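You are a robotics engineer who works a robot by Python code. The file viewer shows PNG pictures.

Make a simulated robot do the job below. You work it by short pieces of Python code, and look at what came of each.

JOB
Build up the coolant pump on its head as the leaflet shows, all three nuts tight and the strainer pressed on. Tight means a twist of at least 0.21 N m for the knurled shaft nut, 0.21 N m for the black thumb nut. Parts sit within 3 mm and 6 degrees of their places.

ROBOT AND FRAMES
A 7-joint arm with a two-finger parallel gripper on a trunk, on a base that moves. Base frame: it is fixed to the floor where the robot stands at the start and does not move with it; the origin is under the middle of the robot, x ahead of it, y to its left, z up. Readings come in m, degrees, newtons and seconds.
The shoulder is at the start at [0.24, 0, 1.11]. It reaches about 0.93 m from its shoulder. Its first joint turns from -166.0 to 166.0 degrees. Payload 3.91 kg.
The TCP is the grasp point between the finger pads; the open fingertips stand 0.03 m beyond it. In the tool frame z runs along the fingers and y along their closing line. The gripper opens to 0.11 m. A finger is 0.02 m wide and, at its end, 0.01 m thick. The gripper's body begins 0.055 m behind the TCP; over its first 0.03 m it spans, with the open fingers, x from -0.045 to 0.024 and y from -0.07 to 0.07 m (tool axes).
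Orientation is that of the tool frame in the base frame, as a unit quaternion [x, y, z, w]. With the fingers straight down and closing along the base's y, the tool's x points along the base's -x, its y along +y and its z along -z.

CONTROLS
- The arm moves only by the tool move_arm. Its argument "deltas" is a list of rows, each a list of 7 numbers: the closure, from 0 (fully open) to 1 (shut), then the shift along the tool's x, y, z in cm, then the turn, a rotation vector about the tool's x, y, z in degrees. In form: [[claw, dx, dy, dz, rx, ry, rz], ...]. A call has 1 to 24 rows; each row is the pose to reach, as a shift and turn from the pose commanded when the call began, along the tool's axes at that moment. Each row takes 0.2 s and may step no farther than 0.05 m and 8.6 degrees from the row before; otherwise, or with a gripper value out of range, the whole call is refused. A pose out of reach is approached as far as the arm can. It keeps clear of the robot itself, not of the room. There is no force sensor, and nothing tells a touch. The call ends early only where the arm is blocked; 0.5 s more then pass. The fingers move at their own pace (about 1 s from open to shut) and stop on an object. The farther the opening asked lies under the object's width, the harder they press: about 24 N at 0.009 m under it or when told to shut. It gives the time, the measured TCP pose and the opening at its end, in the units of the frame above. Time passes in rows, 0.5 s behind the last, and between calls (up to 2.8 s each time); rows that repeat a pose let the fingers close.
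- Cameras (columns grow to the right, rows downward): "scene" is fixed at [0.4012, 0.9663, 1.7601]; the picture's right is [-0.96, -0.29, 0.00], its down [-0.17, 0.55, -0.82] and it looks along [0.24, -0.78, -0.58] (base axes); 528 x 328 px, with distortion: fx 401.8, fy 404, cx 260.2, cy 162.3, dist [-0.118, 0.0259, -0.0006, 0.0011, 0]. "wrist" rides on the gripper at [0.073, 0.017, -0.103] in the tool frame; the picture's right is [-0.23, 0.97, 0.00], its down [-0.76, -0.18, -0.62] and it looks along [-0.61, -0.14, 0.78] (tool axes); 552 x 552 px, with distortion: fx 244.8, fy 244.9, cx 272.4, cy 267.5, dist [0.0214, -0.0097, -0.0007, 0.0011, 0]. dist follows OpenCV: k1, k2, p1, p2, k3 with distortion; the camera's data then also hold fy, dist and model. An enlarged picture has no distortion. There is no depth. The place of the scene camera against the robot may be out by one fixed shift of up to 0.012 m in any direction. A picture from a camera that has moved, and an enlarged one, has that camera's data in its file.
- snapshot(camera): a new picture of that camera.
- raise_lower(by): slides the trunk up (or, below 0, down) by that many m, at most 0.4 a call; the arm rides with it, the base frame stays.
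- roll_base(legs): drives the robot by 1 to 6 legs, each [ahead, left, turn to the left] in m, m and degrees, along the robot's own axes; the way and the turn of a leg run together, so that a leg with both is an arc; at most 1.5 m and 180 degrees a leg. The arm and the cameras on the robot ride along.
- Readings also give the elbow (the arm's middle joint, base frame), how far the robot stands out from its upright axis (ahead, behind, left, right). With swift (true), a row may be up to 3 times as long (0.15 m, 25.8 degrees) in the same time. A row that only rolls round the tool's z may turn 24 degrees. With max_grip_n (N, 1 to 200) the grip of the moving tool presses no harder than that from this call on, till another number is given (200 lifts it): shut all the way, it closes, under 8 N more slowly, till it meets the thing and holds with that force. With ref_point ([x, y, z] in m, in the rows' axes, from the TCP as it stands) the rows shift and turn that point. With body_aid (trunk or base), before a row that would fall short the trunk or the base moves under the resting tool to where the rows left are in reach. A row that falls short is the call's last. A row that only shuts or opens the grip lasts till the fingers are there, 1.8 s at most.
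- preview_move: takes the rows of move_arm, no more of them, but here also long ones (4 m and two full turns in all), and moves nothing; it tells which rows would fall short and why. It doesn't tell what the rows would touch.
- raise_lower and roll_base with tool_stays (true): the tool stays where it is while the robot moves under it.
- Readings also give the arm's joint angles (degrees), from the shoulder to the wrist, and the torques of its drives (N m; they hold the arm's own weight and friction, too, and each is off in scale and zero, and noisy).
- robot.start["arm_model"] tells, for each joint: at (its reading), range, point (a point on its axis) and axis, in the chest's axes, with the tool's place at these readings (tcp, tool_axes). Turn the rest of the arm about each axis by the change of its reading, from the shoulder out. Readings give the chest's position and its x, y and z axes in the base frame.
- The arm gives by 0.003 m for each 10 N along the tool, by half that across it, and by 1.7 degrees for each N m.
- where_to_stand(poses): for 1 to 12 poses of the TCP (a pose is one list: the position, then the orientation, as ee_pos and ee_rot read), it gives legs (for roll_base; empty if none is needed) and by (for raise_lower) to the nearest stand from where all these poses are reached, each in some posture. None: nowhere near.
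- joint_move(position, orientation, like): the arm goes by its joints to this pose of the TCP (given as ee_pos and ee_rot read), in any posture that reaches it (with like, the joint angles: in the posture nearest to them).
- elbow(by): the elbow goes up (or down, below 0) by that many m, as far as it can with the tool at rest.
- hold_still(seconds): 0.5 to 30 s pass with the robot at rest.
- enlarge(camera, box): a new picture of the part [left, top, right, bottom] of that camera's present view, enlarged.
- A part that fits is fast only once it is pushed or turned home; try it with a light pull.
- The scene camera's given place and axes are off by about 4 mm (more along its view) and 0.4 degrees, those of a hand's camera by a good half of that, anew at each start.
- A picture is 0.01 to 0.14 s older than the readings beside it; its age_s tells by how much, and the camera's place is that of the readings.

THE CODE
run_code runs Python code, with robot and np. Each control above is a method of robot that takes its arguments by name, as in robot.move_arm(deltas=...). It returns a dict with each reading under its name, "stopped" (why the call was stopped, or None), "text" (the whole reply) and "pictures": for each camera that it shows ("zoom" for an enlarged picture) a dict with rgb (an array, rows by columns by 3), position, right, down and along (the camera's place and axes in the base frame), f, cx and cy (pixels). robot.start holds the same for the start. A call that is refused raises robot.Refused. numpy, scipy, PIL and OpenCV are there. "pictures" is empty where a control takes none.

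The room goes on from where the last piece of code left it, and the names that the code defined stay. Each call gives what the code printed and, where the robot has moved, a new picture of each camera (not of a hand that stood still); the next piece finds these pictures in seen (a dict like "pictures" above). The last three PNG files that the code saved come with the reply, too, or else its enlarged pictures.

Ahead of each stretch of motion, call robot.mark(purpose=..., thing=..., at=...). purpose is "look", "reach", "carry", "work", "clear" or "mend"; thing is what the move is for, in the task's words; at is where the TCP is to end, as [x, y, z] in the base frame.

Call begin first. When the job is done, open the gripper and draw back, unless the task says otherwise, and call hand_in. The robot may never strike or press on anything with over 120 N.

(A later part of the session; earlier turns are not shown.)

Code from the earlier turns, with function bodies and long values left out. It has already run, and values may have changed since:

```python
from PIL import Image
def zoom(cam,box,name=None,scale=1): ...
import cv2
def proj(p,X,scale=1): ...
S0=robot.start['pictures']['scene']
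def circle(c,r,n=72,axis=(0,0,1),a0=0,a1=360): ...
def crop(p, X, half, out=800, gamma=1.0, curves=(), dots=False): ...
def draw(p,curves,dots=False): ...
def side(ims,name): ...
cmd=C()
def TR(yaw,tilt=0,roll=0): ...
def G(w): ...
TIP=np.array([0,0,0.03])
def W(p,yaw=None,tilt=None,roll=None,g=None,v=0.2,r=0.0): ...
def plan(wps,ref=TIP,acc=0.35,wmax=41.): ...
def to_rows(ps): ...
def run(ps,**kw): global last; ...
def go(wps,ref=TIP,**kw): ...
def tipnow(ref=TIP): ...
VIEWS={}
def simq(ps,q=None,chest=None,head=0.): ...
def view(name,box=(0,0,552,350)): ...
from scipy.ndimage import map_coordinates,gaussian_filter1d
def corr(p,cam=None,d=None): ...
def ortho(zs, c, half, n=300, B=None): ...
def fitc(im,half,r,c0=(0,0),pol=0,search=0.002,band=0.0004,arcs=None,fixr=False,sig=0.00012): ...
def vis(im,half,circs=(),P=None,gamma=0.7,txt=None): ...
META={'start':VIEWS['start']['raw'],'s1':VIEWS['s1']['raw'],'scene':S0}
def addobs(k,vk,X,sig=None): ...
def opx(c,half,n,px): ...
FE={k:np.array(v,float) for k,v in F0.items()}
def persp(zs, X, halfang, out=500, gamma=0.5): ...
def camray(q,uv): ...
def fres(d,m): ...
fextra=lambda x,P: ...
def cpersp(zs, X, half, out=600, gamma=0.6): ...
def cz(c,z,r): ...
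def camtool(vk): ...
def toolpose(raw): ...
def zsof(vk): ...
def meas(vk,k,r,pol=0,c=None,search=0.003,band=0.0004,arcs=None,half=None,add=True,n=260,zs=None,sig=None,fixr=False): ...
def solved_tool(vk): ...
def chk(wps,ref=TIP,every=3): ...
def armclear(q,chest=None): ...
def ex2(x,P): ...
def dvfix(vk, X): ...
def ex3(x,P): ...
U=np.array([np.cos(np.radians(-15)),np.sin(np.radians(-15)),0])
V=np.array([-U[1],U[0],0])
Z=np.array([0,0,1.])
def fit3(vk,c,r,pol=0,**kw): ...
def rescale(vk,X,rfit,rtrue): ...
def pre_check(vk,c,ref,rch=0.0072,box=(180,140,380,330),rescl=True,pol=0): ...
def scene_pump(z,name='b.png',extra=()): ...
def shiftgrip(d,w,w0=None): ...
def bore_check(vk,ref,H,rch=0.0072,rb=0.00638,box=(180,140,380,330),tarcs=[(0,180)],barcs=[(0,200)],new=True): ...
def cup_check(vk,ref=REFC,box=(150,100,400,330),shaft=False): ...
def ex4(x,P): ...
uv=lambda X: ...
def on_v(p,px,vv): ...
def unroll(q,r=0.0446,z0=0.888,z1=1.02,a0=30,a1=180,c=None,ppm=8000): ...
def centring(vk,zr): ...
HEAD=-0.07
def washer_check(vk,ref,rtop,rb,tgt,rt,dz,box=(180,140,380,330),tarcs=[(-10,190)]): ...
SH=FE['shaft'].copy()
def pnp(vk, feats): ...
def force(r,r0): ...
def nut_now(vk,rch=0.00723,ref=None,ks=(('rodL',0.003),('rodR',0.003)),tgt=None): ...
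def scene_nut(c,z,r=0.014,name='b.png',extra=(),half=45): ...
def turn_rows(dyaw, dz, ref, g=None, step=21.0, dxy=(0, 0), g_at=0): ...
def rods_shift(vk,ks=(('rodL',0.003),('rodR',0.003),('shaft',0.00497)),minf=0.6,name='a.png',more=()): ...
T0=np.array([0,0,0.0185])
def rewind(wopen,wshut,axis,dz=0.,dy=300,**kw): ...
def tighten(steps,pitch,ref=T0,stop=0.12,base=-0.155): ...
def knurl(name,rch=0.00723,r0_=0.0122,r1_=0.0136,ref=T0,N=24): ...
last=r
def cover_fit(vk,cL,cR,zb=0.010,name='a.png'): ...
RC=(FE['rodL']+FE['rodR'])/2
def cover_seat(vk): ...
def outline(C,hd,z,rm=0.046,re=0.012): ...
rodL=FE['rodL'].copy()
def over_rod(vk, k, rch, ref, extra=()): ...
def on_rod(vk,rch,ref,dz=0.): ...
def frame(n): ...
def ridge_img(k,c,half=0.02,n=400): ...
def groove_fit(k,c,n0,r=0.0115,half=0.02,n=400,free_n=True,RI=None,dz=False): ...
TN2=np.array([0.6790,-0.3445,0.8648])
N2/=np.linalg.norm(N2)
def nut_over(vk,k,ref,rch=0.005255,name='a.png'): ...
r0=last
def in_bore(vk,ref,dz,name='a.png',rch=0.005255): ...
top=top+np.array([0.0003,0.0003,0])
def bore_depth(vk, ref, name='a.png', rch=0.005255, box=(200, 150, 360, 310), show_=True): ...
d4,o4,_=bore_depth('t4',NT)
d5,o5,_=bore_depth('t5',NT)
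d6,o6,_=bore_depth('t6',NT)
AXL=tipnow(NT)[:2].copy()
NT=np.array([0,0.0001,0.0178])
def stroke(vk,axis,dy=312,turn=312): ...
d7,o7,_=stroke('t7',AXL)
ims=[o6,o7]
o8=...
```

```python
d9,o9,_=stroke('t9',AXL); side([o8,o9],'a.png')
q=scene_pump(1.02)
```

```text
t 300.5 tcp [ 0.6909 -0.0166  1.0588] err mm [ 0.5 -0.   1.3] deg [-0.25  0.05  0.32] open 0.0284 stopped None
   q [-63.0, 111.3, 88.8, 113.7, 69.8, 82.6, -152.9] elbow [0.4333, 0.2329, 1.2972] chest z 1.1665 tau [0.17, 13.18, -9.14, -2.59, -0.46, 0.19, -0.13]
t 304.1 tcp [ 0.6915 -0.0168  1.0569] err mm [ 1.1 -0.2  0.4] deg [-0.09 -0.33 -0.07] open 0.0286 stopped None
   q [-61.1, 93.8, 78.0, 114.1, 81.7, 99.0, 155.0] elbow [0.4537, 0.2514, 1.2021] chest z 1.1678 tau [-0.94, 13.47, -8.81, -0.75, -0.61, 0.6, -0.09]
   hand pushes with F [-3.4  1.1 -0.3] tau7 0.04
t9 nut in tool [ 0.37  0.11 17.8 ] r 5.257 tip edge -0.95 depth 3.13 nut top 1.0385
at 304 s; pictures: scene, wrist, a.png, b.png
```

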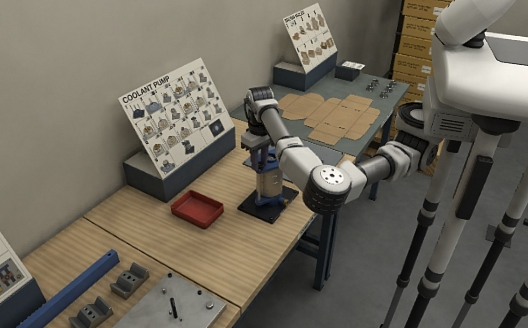

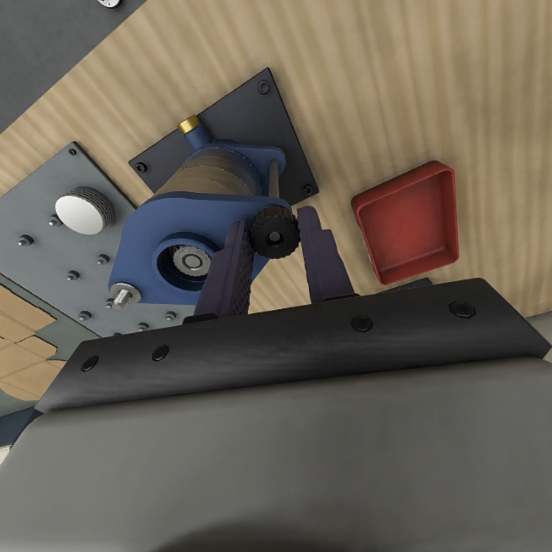

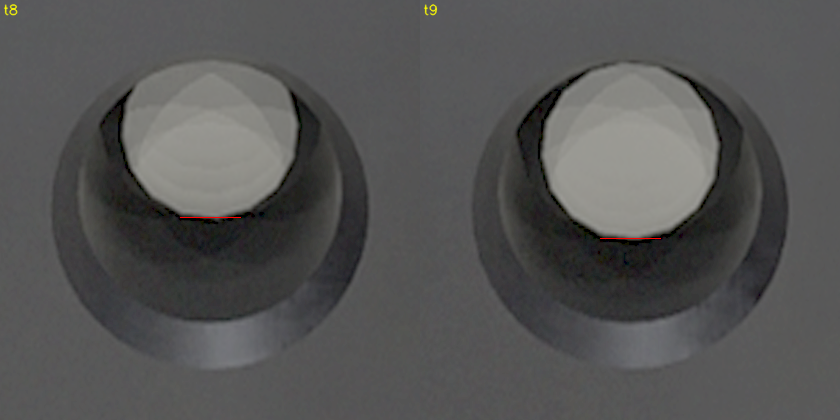

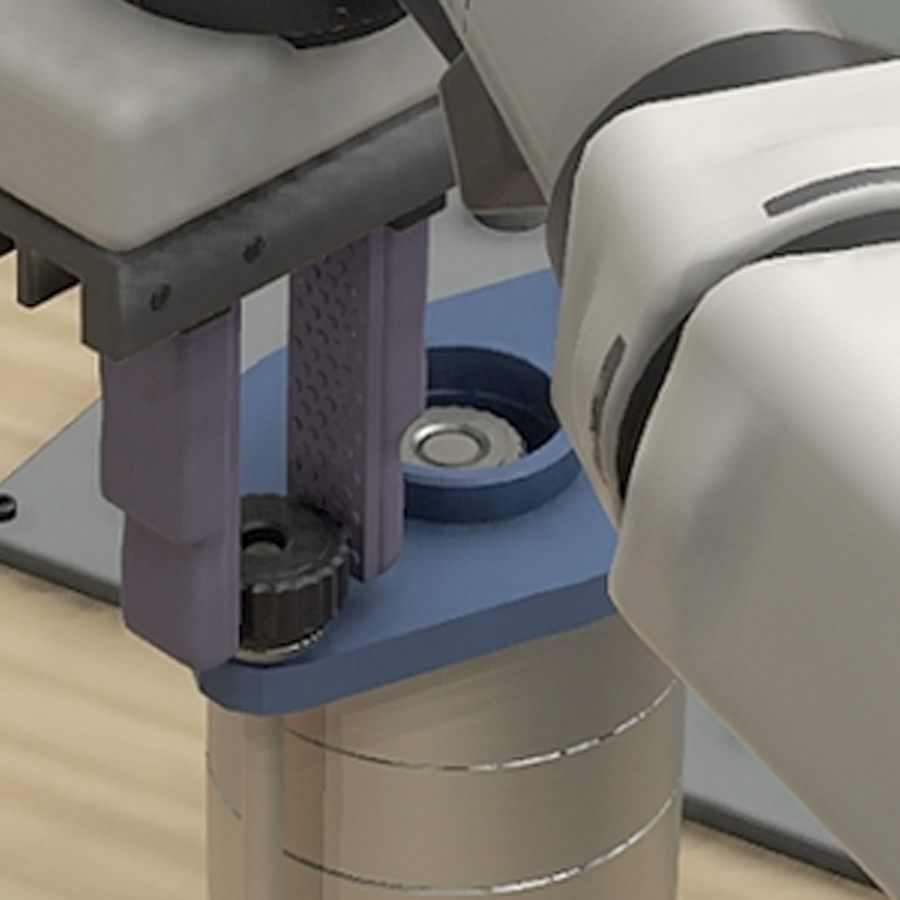

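```python
def tknurl(name):
    if name not in VIEWS: v=view(name,(200,150,360,310)); META[name]=v['raw']
    v=VIEWS[name]; p,R=toolpose(v['raw']); dep,o,X=bore_depth(name,NT)
    B=np.c_[R[:,1],R[:,0],-R[:,2]]; im=ortho(v['zs'],X,0.018,400,B); s=0.036/400; g=np.log(im.astype(float).mean(2)+8)
    a=np.radians(np.arange(215,325,0.5)); rs=np.linspace(0.0139,0.0148,8)[:,None]
    pr=map_coordinates(g,[199.5-rs*np.sin(a)/s,199.5+rs*np.cos(a)/s],order=1).mean(0); pr=(pr-gaussian_filter1d(pr,20))*np.hanning(len(a))
    sp={N:(pr*np.exp(1j*N*a)).sum() for N in (20,22,24,26,28)}; ph=np.degrees(np.angle(sp[24]))/24
    print('   knurl phase %.1f'%ph,{N:round(abs(x),1) for N,x in sp.items()},'twist %.2f'%(last['joint torques'][6]+0.14),'opening',last['opening'])
    return ph,dep,vis(im,0.018,gamma=0.45,txt=name)
_=tknurl('t9')
rewind(0.038,0.019,AXL,dy=270)
ph0,dep,im0=tknurl('t10'); ims=[im0]
for i in range(4):
    run(turn_rows(-52,-0.00125*52/360,T0,step=18),swift=True)
    ph,dep,im=tknurl('t1%d'%(i+1)); ims.append(im); slip=(ph-ph0+3)%15-3; print('slip',round(slip,1)); ph0=ph
    if slip>1.5 or last['joint torques'][6]>0.0: break
side(ims,'a.png'); q=scene_pump(1.02)
```

```text
t9 nut in tool [ 0.37  0.11 17.8 ] r 5.257 tip edge -0.95 depth 3.13 nut top 1.0385
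   knurl phase 6.5 {20: np.float64(5.0), 22: np.float64(1.8), 24: np.float64(2.4), 26: np.float64(3.7), 28: np.float64(2.0)} twist 0.05 opening 0.0286
t 308.1 tcp [ 0.6916 -0.0167  1.0566] err mm [ 1.2 -0.1  0.1] deg [-0.1  -0.06  0.08] open 0.0286 stopped None
   q [-62.8, 107.8, 86.7, 113.7, 72.4, 85.8, -111.9] elbow [0.439, 0.2406, 1.2773] chest z 1.1646 tau [-0.99, 13.68, -10.18, -3.08, 0.19, -0.14, -0.09]
t10 nut in tool [-0.03  0.07 17.8 ] r 5.232 tip edge -0.98 depth 3.10 nut top 1.0385
   knurl phase 3.3 {20: np.float64(3.4), 22: np.float64(5.7), 24: np.float64(5.2), 26: np.float64(2.4), 28: np.float64(0.9)} twist 0.05 opening 0.0286
t 309.5 tcp [ 0.6917 -0.0168  1.0564] err mm [ 1.3 -0.2  0.1] deg [-0.01  0.11  0.06] open 0.0286 stopped None
   q [-62.4, 103.2, 83.8, 113.8, 75.4, 90.2, -61.2] elbow [0.4437, 0.2461, 1.2524] chest z 1.1646 tau [0.01, 13.62, -9.91, -1.55, -0.49, 0.28, -0.17]
t11 nut in tool [-0.03  0.07 17.8 ] r 5.261 tip edge -1.08 depth 2.94 nut top 1.0383
   knurl phase 3.1 {20: np.float64(5.5), 22: np.float64(8.4), 24: np.float64(8.1), 26: np.float64(4.9), 28: np.float64(2.8)} twist -0.03 opening 0.0286
slip -0.2
t 310.8 tcp [ 0.6922 -0.0177  1.0559] err mm [ 1.8 -1.1 -0.2] deg [-0.11  0.04 -0.07] open 0.0286 stopped None
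   q [-61.9, 98.6, 81.1, 113.9, 78.5, 94.4, -10.1] elbow [0.4506, 0.2514, 1.2259] chest z 1.1674 tau [-1.45, 14.04, -9.63, -1.27, -0.26, 0.78, -0.13]
t12 nut in tool [-0.01  0.08 17.8 ] r 5.247 tip edge -1.22 depth 2.75 nut top 1.0381
   knurl phase 3.0 {20: np.float64(4.9), 22: np.float64(8.5), 24: np.float64(8.1), 26: np.float64(3.9), 28: np.float64(0.8)} twist 0.01 opening 0.0286
slip -0.1
t 312.1 tcp [ 0.6921 -0.0177  1.0557] err mm [ 1.7 -1.1 -0.2] deg [-0.15  0.17 -0.43] open 0.0286 stopped None
   q [-61.2, 94.9, 78.8, 113.7, 80.7, 98.1, 41.5] elbow [0.4524, 0.2501, 1.2041] chest z 1.1671 tau [-1.53, 14.13, -9.85, -1.95, 0.08, 0.48, -0.04]
t13 nut in tool [-0.01  0.06 17.8 ] r 5.28 tip edge -1.28 depth 2.64 nut top 1.0380
   knurl phase 3.1 {20: np.float64(2.8), 22: np.float64(5.4), 24: np.float64(5.0), 26: np.float64(2.0), 28: np.float64(0.9)} twist 0.10 opening 0.0286
slip 0.1
t 313.5 tcp [ 0.692  -0.0177  1.0556] err mm [ 1.6 -1.1 -0.1] deg [-0.1   0.33 -0.01] open 0.0286 stopped None
   q [-61.0, 94.6, 79.1, 113.8, 81.1, 98.2, 93.3] elbow [0.4542, 0.2504, 1.2061] chest z 1.1688 tau [-0.24, 13.64, -9.13, -1.27, -0.03, 0.06, -0.04]
t14 nut in tool [ 0.01  0.09 17.8 ] r 5.291 tip edge -1.42 depth 2.42 nut top 1.0378
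   knurl phase 0.0 {20: np.float64(1.7), 22: np.float64(1.1), 24: np.float64(1.1), 26: np.float64(1.0), 28: np.float64(0.9)} twist 0.10 opening 0.0286
slip 11.9
at 314 s; pictures: scene, wrist, a.png, b.png
```

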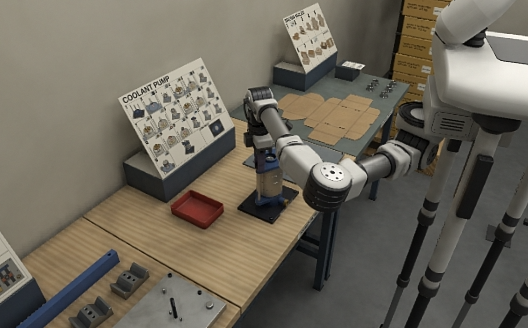

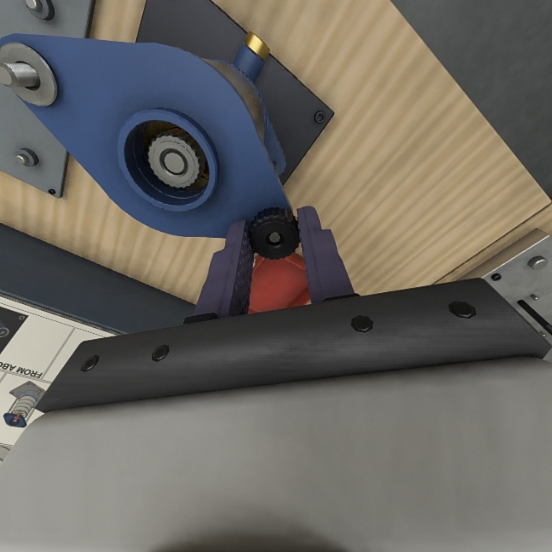

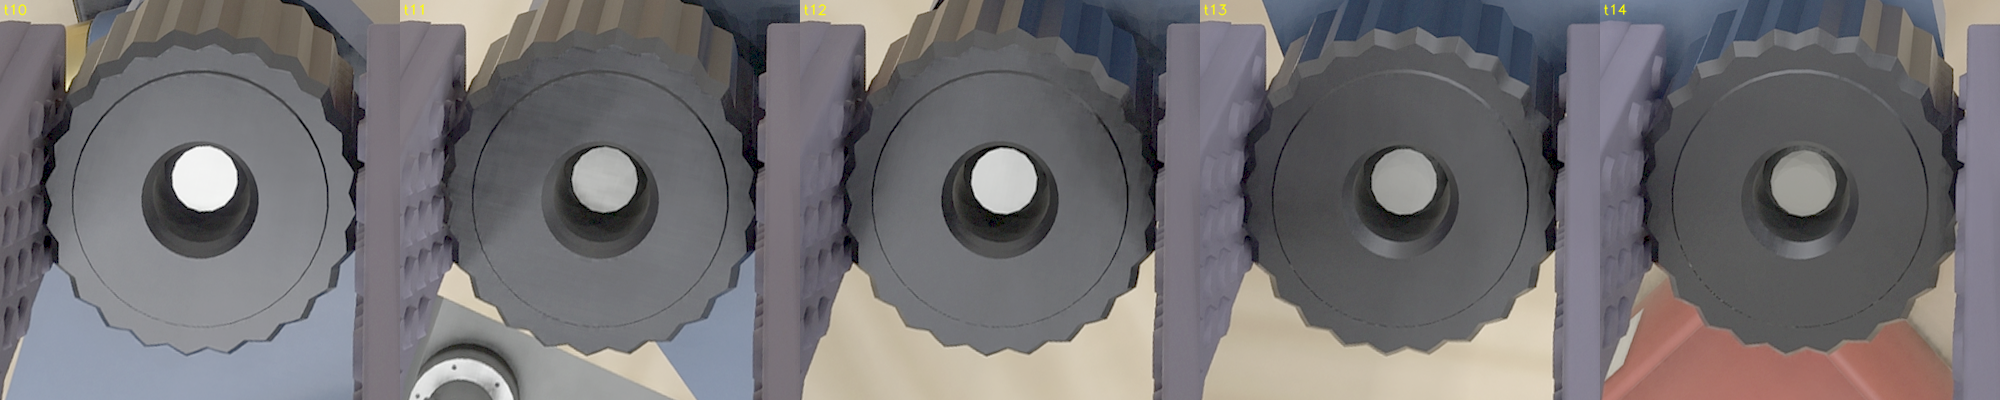

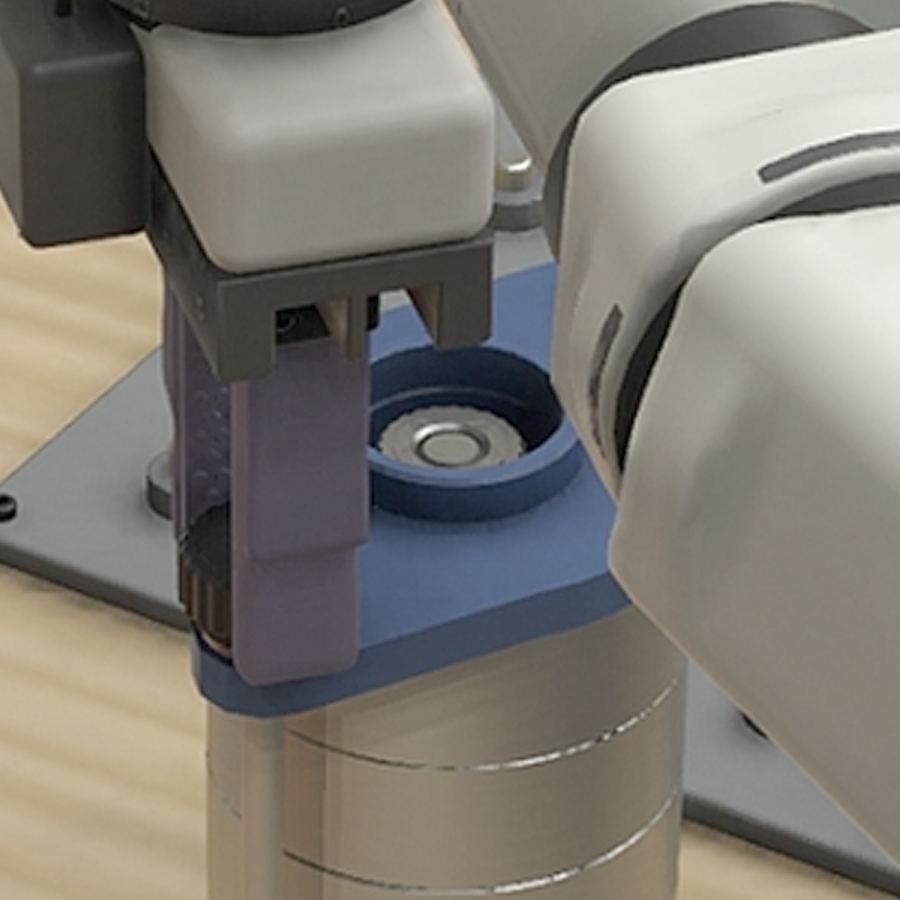

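```python
v=view('t15'); META['t15']=v['raw']; cam=corr(META['t15'])['position']
def far_side(vk,k='rodR',name='a.png'):
    v=VIEWS[vk]; out=[];ims=[]
    for kk,c,r_ in [(k,FE[k],0.00297),('washer',FE[k]-[0,0,0.0131],0.01037),('shaftnut',FE['shaft']+[0,0,0.0008],0.00723),('boss',np.array([*RC[:2],1.0293]),0.020)]:
        Y,r2,f2,i2=fit3(vk,c,r_,0,n=350,search=0.003,band=0.0002); ims.append(i2); print('  ',vk,kk,np.round((Y-c)*1e3,2),round(r2*1e3,3),round(f2,2))
    side(ims,name)
far_side('t15'); far_side('x10',name='c.png')
print(VIEWS['t15']['r']['joint torques'])
```

```text
t15 rodR [-0.59  3.16  0.  ] 3.083 0.38
   t15 washer [1.25 0.98 0.  ] 10.449 0.69
   t15 shaftnut [0.53 1.32 0.  ] 7.2 0.94
   t15 boss [0.26 0.9  0.  ] 19.916 0.92
   x10 rodR [-1.33  1.17  0.  ] 2.989 0.7
   x10 washer [-0.93  0.98  0.  ] 10.405 0.67
   x10 shaftnut [-1.48  0.68  0.  ] 7.207 0.93
   x10 boss [-1.93  0.23  0.  ] 19.793 0.96
[-0.24, 13.64, -9.13, -1.27, -0.03, 0.06, -0.04]
at 314 s; pictures: a.png, c.png
```

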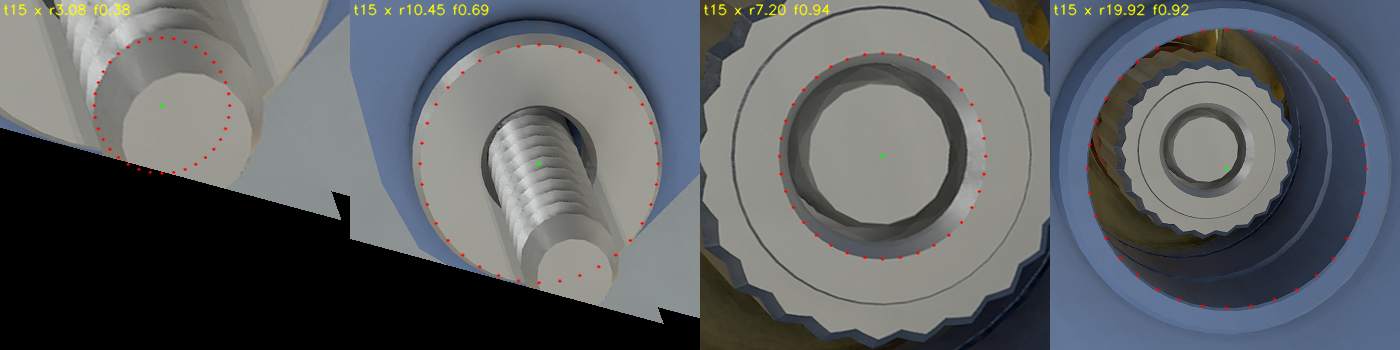

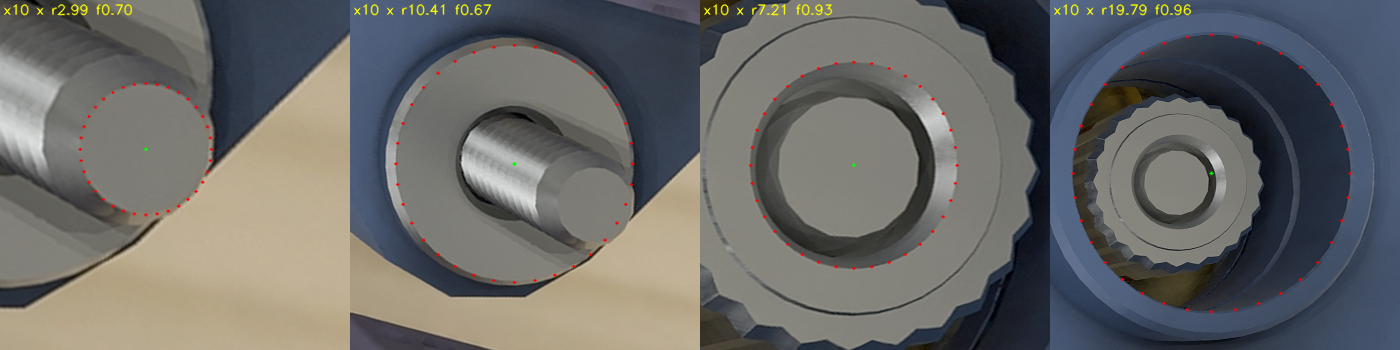

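```python
NK=23
def tphase(name):
    v=VIEWS[name]; p,R=toolpose(v['raw']); X,rr,f_,_=fit3(name,p+R@NT,0.005255,0,n=400,search=0.0012,band=0.0002)
    B=np.c_[R[:,1],R[:,0],-R[:,2]]; im=ortho(v['zs'],X,0.018,600,B); s=0.036/600; g=np.log(im.astype(np.float32)+8)
    a=np.radians(np.arange(212,322,0.5)); rs=np.linspace(0.0132,0.0160,57)[:,None]
    P=np.stack([map_coordinates(cv2.GaussianBlur(g[...,c],(0,0),1),[299.5-rs*np.sin(a)/s,299.5+rs*np.cos(a)/s],order=1) for c in range(3)],-1)
    re=rs[np.linalg.norm(np.gradient(P,axis=0),axis=2).argmax(0),0]*1e3; pr=(re-gaussian_filter1d(re,25))*np.hanning(len(a))
    sp={N:(pr*np.exp(1j*N*(a-1.5*np.pi))).sum() for N in range(21,27)}
    return np.degrees(np.angle(sp[NK]))/NK,{N:round(float(abs(x)),1) for N,x in sp.items()},vis(im,0.018,gamma=0.45,txt=name)[::2,::2]
for k in ('t10','t11','t12','t13','t14'): print(k,tphase(k)[:2])
def scene_ref():
    u,vv=proj(corr(S0,'scene'),[*SH[:2],1.02])[0]; return corr(zoom('scene',[int(u-44),int(vv-27),int(u+44),int(vv+27)]))
SA=scene_ref()
run(turn_rows(-26,-0.00125*26/360,T0,step=13),swift=True)
v=view('t16'); META['t16']=v['raw']; dep,o,_=bore_depth('t16',NT); ph=tphase('t16'); print(ph[:2],'twist',last['joint torques'][6]+0.14)
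far_side('t16',name='c.png'); SB=scene_ref()
side([crop(SA,[*SH[:2],1.02],130,650,0.7)['rgb'],crop(SB,[*SH[:2],1.02],130,650,0.7)['rgb']],'b.png'); side([tphase('t14')[2],ph[2]],'a.png')
```

```text
t10 (np.float64(-4.882080888965872), {21: 12.6, 22: 14.9, 23: 15.7, 24: 14.8, 25: 12.5, 26: 9.4})
t11 (np.float64(-4.876141216710215), {21: 13.7, 22: 16.1, 23: 16.7, 24: 15.4, 25: 12.6, 26: 8.8})
t12 (np.float64(-4.993634047804863), {21: 13.5, 22: 15.9, 23: 16.6, 24: 15.3, 25: 12.5, 26: 8.9})
t13 (np.float64(-5.010937509503916), {21: 15.7, 22: 17.5, 23: 17.4, 24: 15.4, 25: 11.9, 26: 7.8})
t14 (np.float64(-5.491866925211144), {21: 10.3, 22: 13.7, 23: 15.6, 24: 15.7, 25: 14.0, 26: 11.1})
t 314.4 tcp [ 0.692  -0.0177  1.0555] err mm [ 1.6 -1.1 -0.1] deg [0.1  0.24 0.11] open 0.0286 stopped None
   q [-61.0, 94.8, 79.0, 113.7, 80.9, 98.2, 119.0] elbow [0.4542, 0.2504, 1.2061] chest z 1.1676 tau [-0.45, 13.64, -9.06, -1.11, -0.07, -0.05, -0.05]
t16 nut in tool [-0.01  0.11 17.8 ] r 5.285 tip edge -1.45 depth 2.38 nut top 1.0378
(np.float64(-4.731487430193151), {21: 14.9, 22: 16.8, 23: 16.9, 24: 15.1, 25: 11.9, 26: 8.2}) twist 0.09000000000000001
   t16 rodR [-0.82  0.05  0.  ] 2.978 0.97
   t16 washer [-1.12  1.93  0.  ] 10.431 0.39
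   t16 shaftnut [-0.81  0.48  0.  ] 7.257 0.98
   t16 boss [-0.89 -0.09  0.  ] 20.157 0.73
at 314 s; pictures: scene, wrist, c.png, b.png, a.png
```

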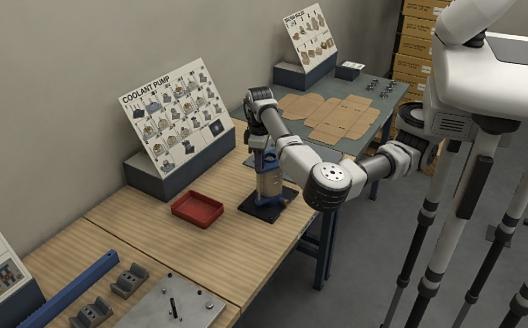

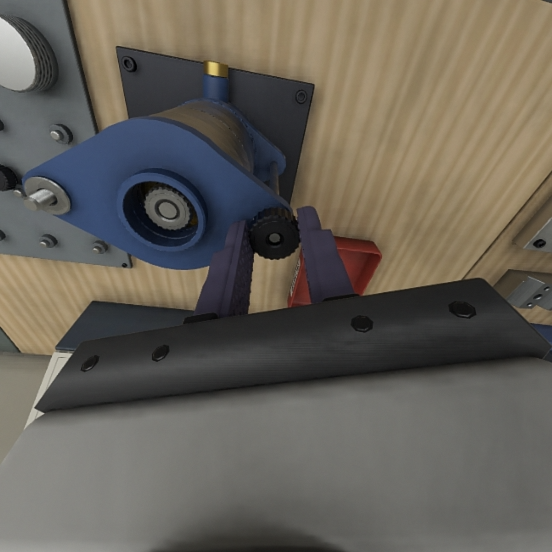

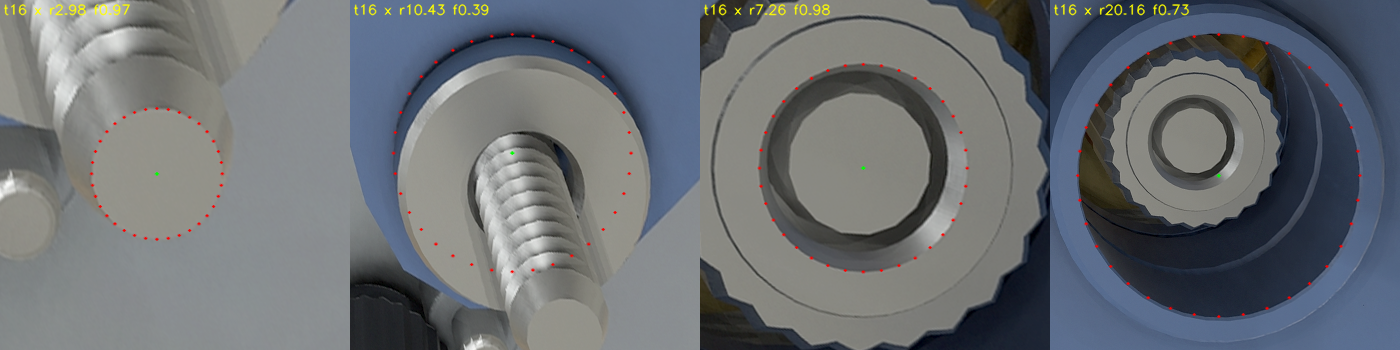

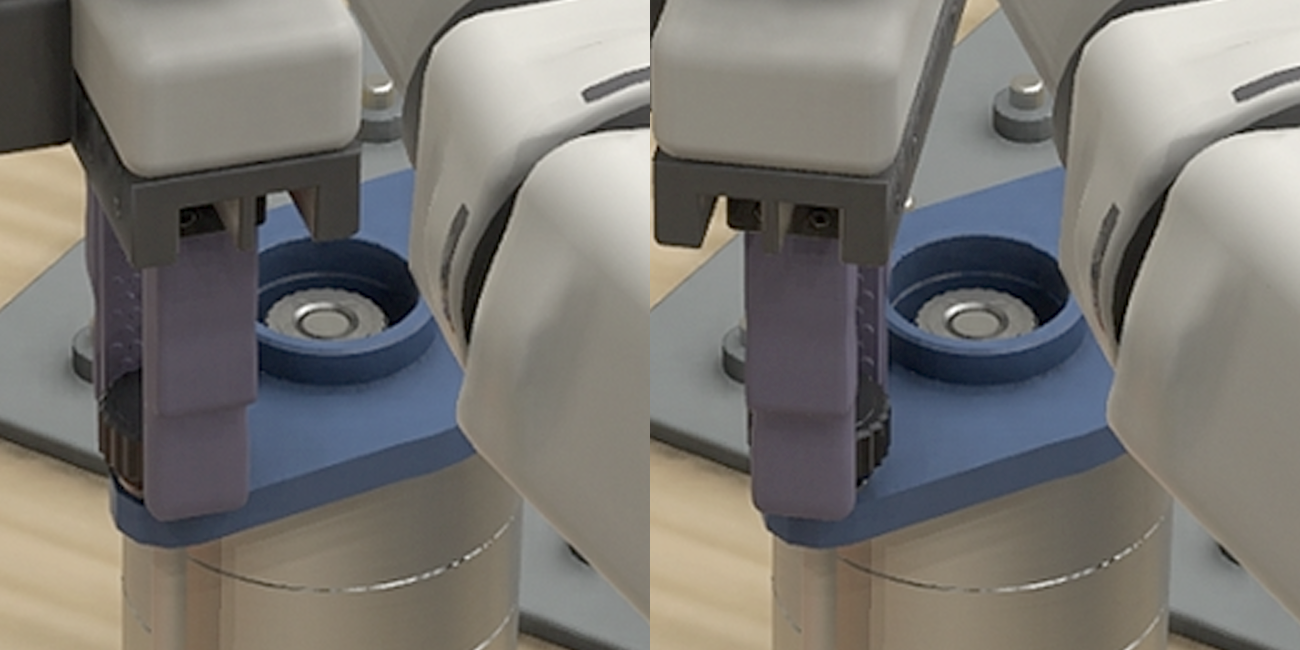

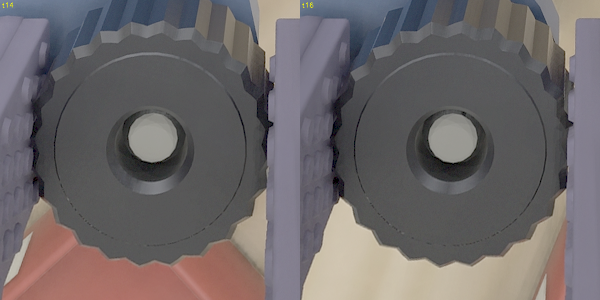

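```python
z1=zoom('scene',[150,95,238,180]); Image.fromarray(z1['rgb']).resize((1100,int(1100*z1['rgb'].shape[0]/z1['rgb'].shape[1]))).save('a.png')
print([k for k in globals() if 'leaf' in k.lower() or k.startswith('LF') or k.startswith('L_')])
import os; print([f for f in os.listdir('.') if not f[0].isdigit()][:60])
```

```text
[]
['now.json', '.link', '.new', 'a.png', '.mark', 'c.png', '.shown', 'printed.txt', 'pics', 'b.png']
at 314 s; pictures: a.png
```

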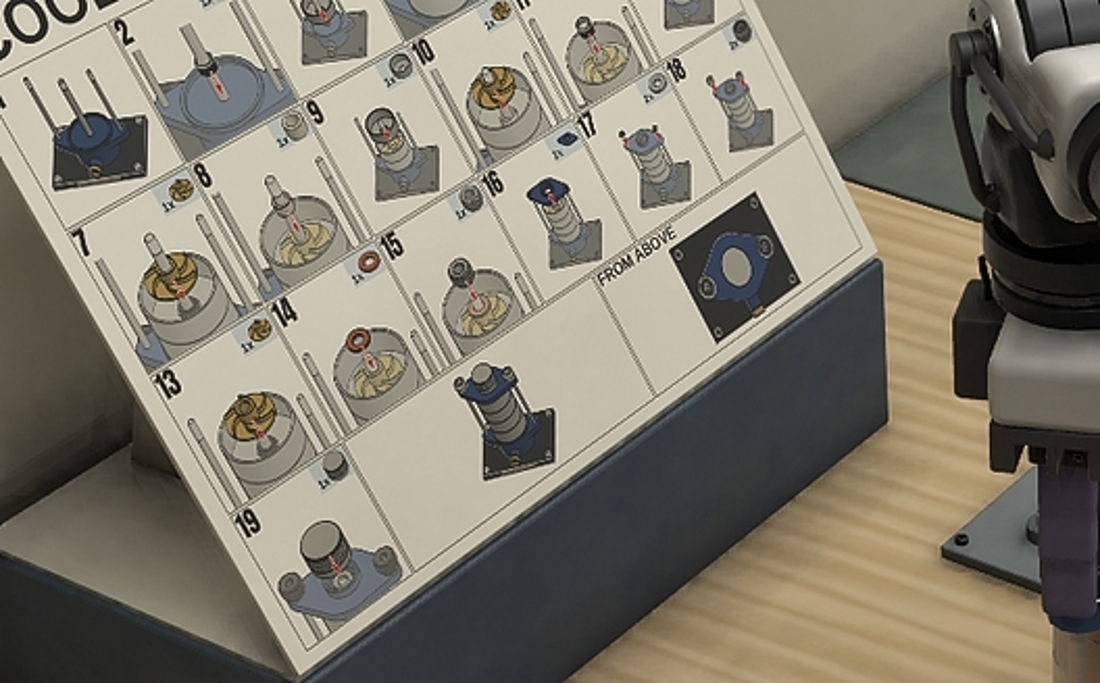

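```python
ims=[ph[2]]
for k in ('t17','t18'):
    run(turn_rows(-19,-0.00125*19/360,T0,step=19),swift=True)
    v=view(k,(200,150,360,310)); META[k]=v['raw']; dep,o,_=bore_depth(k,NT); ph=tphase(k); ims.append(ph[2]); print('phase',round(ph[0],1),'twist',round(last['joint torques'][6]+0.13,2))
SC_=scene_ref(); side(ims,'a.png')
side([crop(SB,[*SH[:2],1.02],130,650,0.7)['rgb'],crop(SC_,[*SH[:2],1.02],130,650,0.7)['rgb']],'b.png')
```

```text
t 315.1 tcp [ 0.692  -0.0177  1.0554] err mm [ 1.6 -1.1 -0.2] deg [0.02 0.23 0.07] open 0.0286 stopped None
   q [-60.8, 93.9, 78.4, 113.8, 81.6, 99.2, 137.9] elbow [0.4539, 0.2506, 1.1982] chest z 1.1676 tau [-0.27, 13.56, -9.29, -1.25, 0.08, -0.03, -0.1]
t17 nut in tool [-0.01  0.07 17.8 ] r 5.276 tip edge -1.48 depth 2.32 nut top 1.0377
phase -4.9 twist 0.03
t 315.8 tcp [ 0.6908 -0.0177  1.0549] err mm [ 0.4 -1.1 -0.6] deg [0.2  0.3  0.15] open 0.0286 stopped None
   q [-60.7, 93.0, 77.9, 113.8, 82.2, 100.0, 156.7] elbow [0.4548, 0.251, 1.1969] chest z 1.1676 tau [-0.25, 13.36, -9.07, -1.19, 0.0, 0.0, -0.08]
t18 nut in tool [-0.01  0.07 17.8 ] r 5.273 tip edge -1.55 depth 2.21 nut top 1.0376
phase -4.6 twist 0.05
at 316 s; pictures: scene, wrist, a.png, b.png
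```

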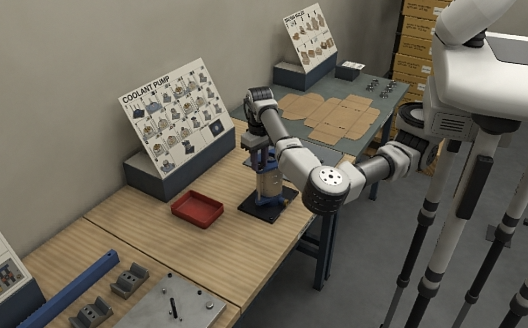

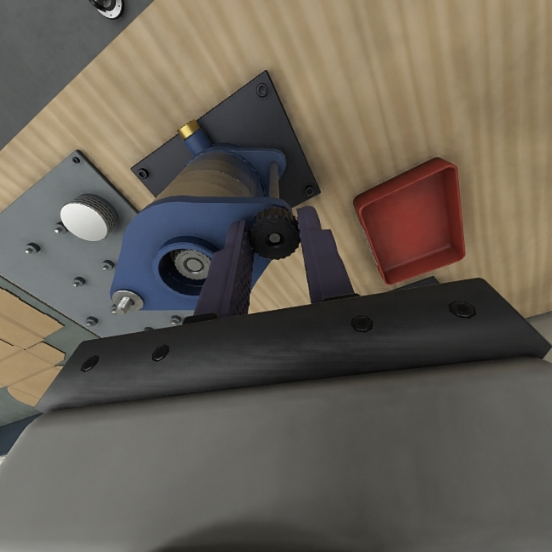

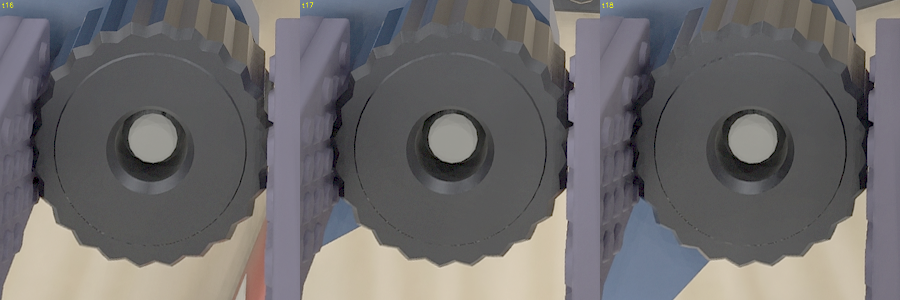

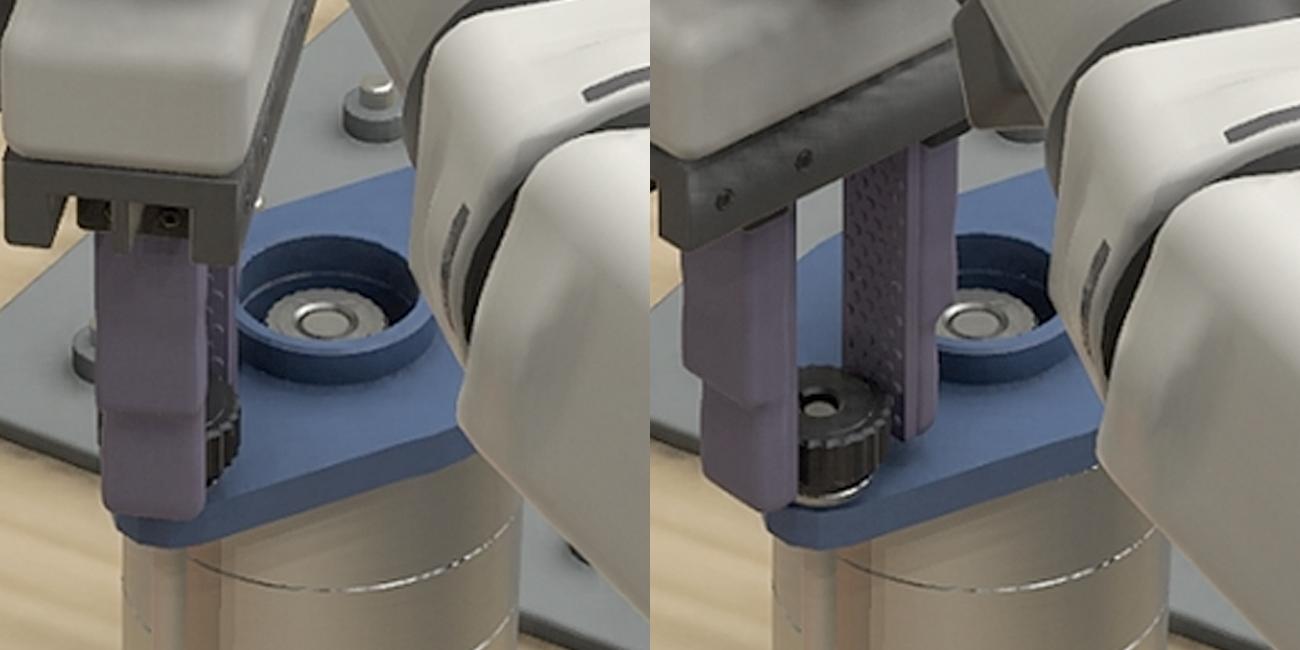

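```python
v=view('t19'); META['t19']=v['raw']
def ear(vk,k='rodR'):
    cam=corr(META[vk])['position']
    Y,r2,f2,i1=fit3(vk,FE[k],0.00297,0,n=350,search=0.0025,band=0.0002)
    ims=[i1]; best=None
    for h in (0,0.001,0.002,0.003):
        Wc,r3,f3,i2=fit3(vk,Y-[0,0,0.0131-h],0.01037,0,n=350,search=0.0008,band=0.0002,fixr=True); ims.append(i2); print(vk,'rise',h,'washer-rod',np.round((Wc-Y)[:2]*1e3,2),round(f3,2))
    side(ims,'a.png'); print('rod',np.round((Y-FE[k])*1e3,2),r2,f2,'ray',np.round((Y-cam)[:2]/(cam-Y)[2],2))
ear('t16'); ear('t19')
```

```text
t16 rise 0 washer-rod [0.42 0.1 ] 0.32
t16 rise 0.001 washer-rod [-0.11  0.81] 0.34
t16 rise 0.002 washer-rod [0.29 0.7 ] 0.6
t16 rise 0.003 washer-rod [0.27 0.8 ] 0.32
rod [-0.82  0.06  0.  ] 0.002977455292756656 0.9444444444444444 ray [ 0.33 -1.09]
t19 rise 0 washer-rod [-0.05  0.82] 0.28
t19 rise 0.001 washer-rod [0.66 0.15] 0.42
t19 rise 0.002 washer-rod [-0.08  0.76] 0.34
t19 rise 0.003 washer-rod [0.48 0.73] 0.37
rod [-0.92 -1.44  0.  ] 0.002992185608096821 0.8555555555555555 ray [ 0.16 -1.45]
at 316 s; pictures: a.png
```

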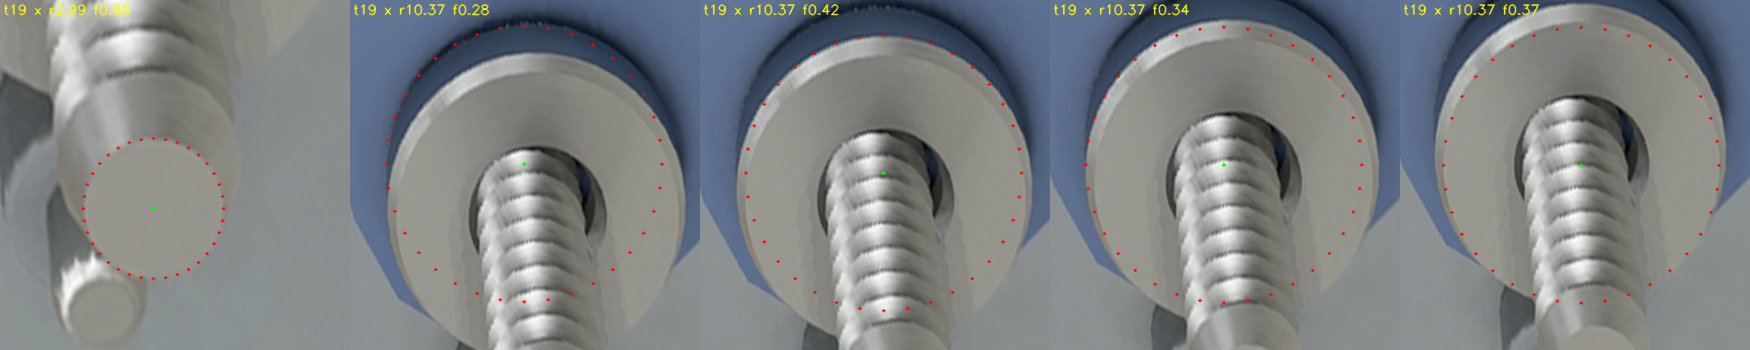

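```python
robot.mark(purpose='mend',thing='black thumb nut',at=[float(x) for x in cmd.p])
rows=turn_rows(105,0.00125*105/360,T0,step=21); rows.append((rows[-1][0],rows[-1][1],G(0.040)))
run(rows,swift=True)
v=view('t20',(200,150,360,310)); META['t20']=v['raw']; dep,o,_=bore_depth('t20',NT); SD=scene_ref()
side([crop(SC_,[*SH[:2],1.02],130,650,0.7)['rgb'],crop(SD,[*SH[:2],1.02],130,650,0.7)['rgb']],'b.png')
yw2=360+np.degrees(np.arctan2(-N2[1],-N2[0])); tl2=np.degrees(np.arccos(N2[2])); print(yw2,tl2,TR(yw2,tl2)[:,2],N2)
c0=tipnow(T0)
wps=[W(c0+[0,0,0.04],v=0.12,r=0.02),W(np.r_[(RC-0.17*V)[:2],1.08],yaw=335,tilt=4,g=G(0.046),r=0.08),W(TN2+0.085*N2,yaw=yw2-4,tilt=tl2,r=0.04),W(TN2+0.022*N2,yaw=yw2,v=0.12)]
ps=plan(wps,T0,wmax=80); o=simq(ps,head=HEAD)
for (p_,a,g),(q,e) in zip(ps,o):
    x=p_+TR(*a)@TIP; print(np.round([(x-RC)@U,(x-RC)@V,x[2]],3),round(a[0]),np.round(q),round(armclear(q),3))
print(robot.preview_move(deltas=to_rows(ps))['text'])
```

```text
t 318.0 tcp [ 0.6897 -0.0171  1.0567] err mm [-0.7 -0.5  0.8] deg [-0.16  0.02  0.22] open 0.0405 stopped None
   q [-62.2, 99.6, 82.0, 114.1, 77.8, 93.2, 52.9] elbow [0.448, 0.2532, 1.2325] chest z 1.1676 tau [-0.07, 13.79, -10.04, -2.46, 0.03, -0.17, -0.1]
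t20 nut in tool [ 0.06 -1.16 17.8 ] r 5.296 tip edge -1.32 depth 2.59 nut top 1.0380
388.10941621176596 10.519223978680596 [ 0.161   0.086  -0.9832] [-0.161  -0.086   0.9832]
[-0.002  0.064  1.032] 254 [-62. 100.  81. 114.  77.  94.  53.] 0.232
[-0.002  0.064  1.052] 254 [-62. 101.  79. 113.  75.  95.  53.] 0.251
[-0.001  0.039  1.066] 263 [-60. 104.  78. 114.  73.  95.  41.] 0.264
[-0.001 -0.     1.067] 276 [-57. 106.  79. 115.  71.  92.  23.] 0.267
[-0.001 -0.039  1.067] 290 [-53. 108.  80. 117.  69.  89.   5.] 0.269
[-0.    -0.078  1.067] 303 [-49. 111.  81. 118.  68.  86. -13.] 0.267
[ 0.001 -0.116  1.066] 316 [-44. 114.  83. 118.  67.  82. -31.] 0.269
[ 0.006 -0.153  1.057] 330 [-38. 117.  86. 118.  68.  78. -49.] 0.267
[ 0.015 -0.185  1.038] 344 [-32. 119.  91. 117.  69.  74. -67.] 0.26
[ 0.027 -0.211  1.012] 356 [-25. 119.  97. 115.  72.  71. -82.] 0.248
[ 0.041 -0.231  0.983] 367 [-18. 119. 103. 112.  75.  69. -96.] 0.235
[ 0.054 -0.251  0.954] 377 [ -12.  117.  109.  108.   78.   68. -108.] 0.224
[ 0.063 -0.26   0.926] 384 [  -7.  115.  113.  105.   80.   68. -116.] 0.209
[ 0.067 -0.26   0.901] 386 [  -6.  113.  115.  104.   82.   66. -119.] 0.192
[ 0.07  -0.257  0.882] 388 [  -5.  111.  117.  103.   83.   65. -121.] 0.178
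[ 0.071 -0.257  0.875] 388 [  -5.  110.  118.  102.   84.   65. -121.] 0.174
every row is in reach
at 318 s; pictures: scene, wrist, b.png
```

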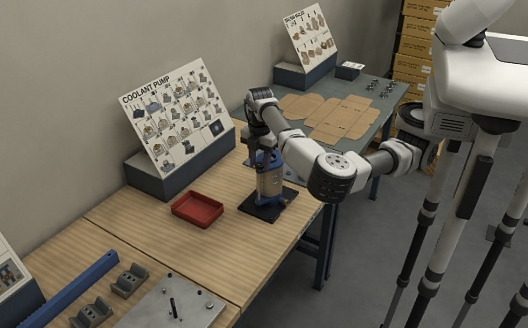

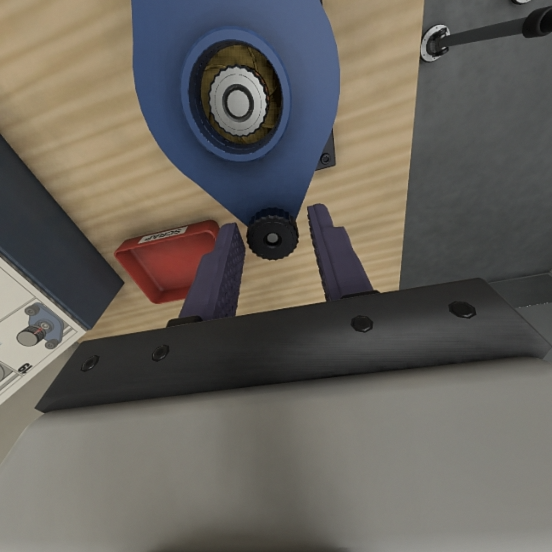

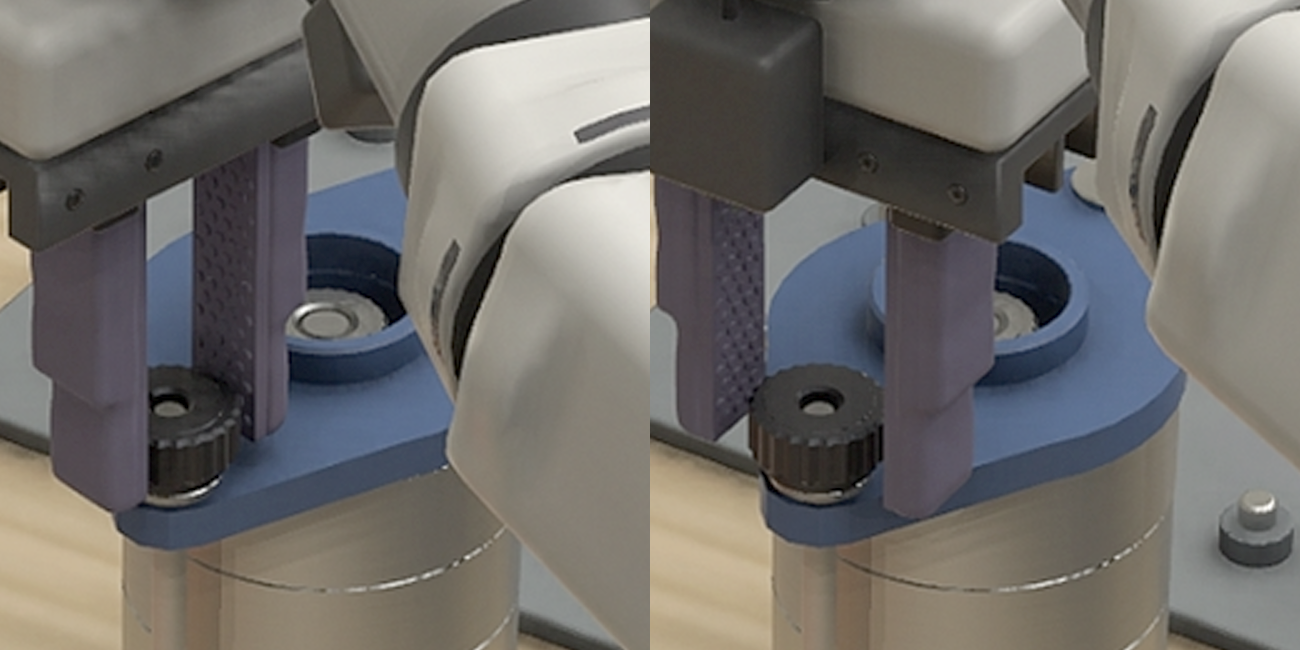

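```python
robot.mark(purpose='reach',thing='black thumb nut',at=[float(x) for x in TN2+0.0185*N2])
run(ps,swift=True); print('clear',armclear(np.array(last['joint angles'])))
v=view('u1'); META['u1']=v['raw']; p,R=toolpose(v['raw'])
def tilt_fit(vk,c,nn,r=0.005255,n=450,search=0.002):
    F=frame(nn); half=r+search+0.002; im=ortho(VIEWS[vk]['zs'],c,half,n,F); cc,rr,fr,_=fitc(im,half,r,search=search,band=0.0003)
    return c+F[:,:2]@cc,rr,fr,vis(im,half,[(cc,rr)],gamma=0.5)
X,nn,ds,scv=groove_fit('u1',TN2,N2); print(X,nn,ds,scv,'in tool',R.T@(X-p)*1e3,'normal in tool',R.T@nn)
X2,rr,f_,im=tilt_fit('u1',X,nn); print(X2,rr,f_,R.T@(X2-p)*1e3)
side([draw(cpersp(v['zs'],X,0.035,450,0.45),[circle(X,0.0115,36,nn)],True),im],'a.png'); SE=scene_ref()
Image.fromarray(crop(SE,[*SH[:2],1.02],150,900,0.7)['rgb']).save('b.png')
```

```text
t 321.6 tcp [ 0.6715 -0.3484  0.905 ] err mm [-1.  -0.4  0.4] deg [0.16 0.15 0.04] open 0.0455 stopped None
   q [-9.0, 99.7, 107.2, 101.9, 93.0, 76.7, -121.1] elbow [0.6082, -0.0278, 1.219] chest z 1.1669 tau [-0.62, 16.7, -9.88, -1.49, 0.27, -0.15, -0.2]
clear 0.14175689835185235
[ 0.6793 -0.3442  0.8648] [-0.1549 -0.0756  0.985 ] -1.3899152114667593e-05 0.03999999 in tool [ 0.744  -1.2104 40.5953] normal in tool [ 0.0091 -0.0081 -0.9999]
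[ 0.6792 -0.3442  0.8648] 0.005247804573685094 1.0 [ 0.658  -1.2408 40.5948]
at 322 s; pictures: scene, wrist, a.png, b.png
```

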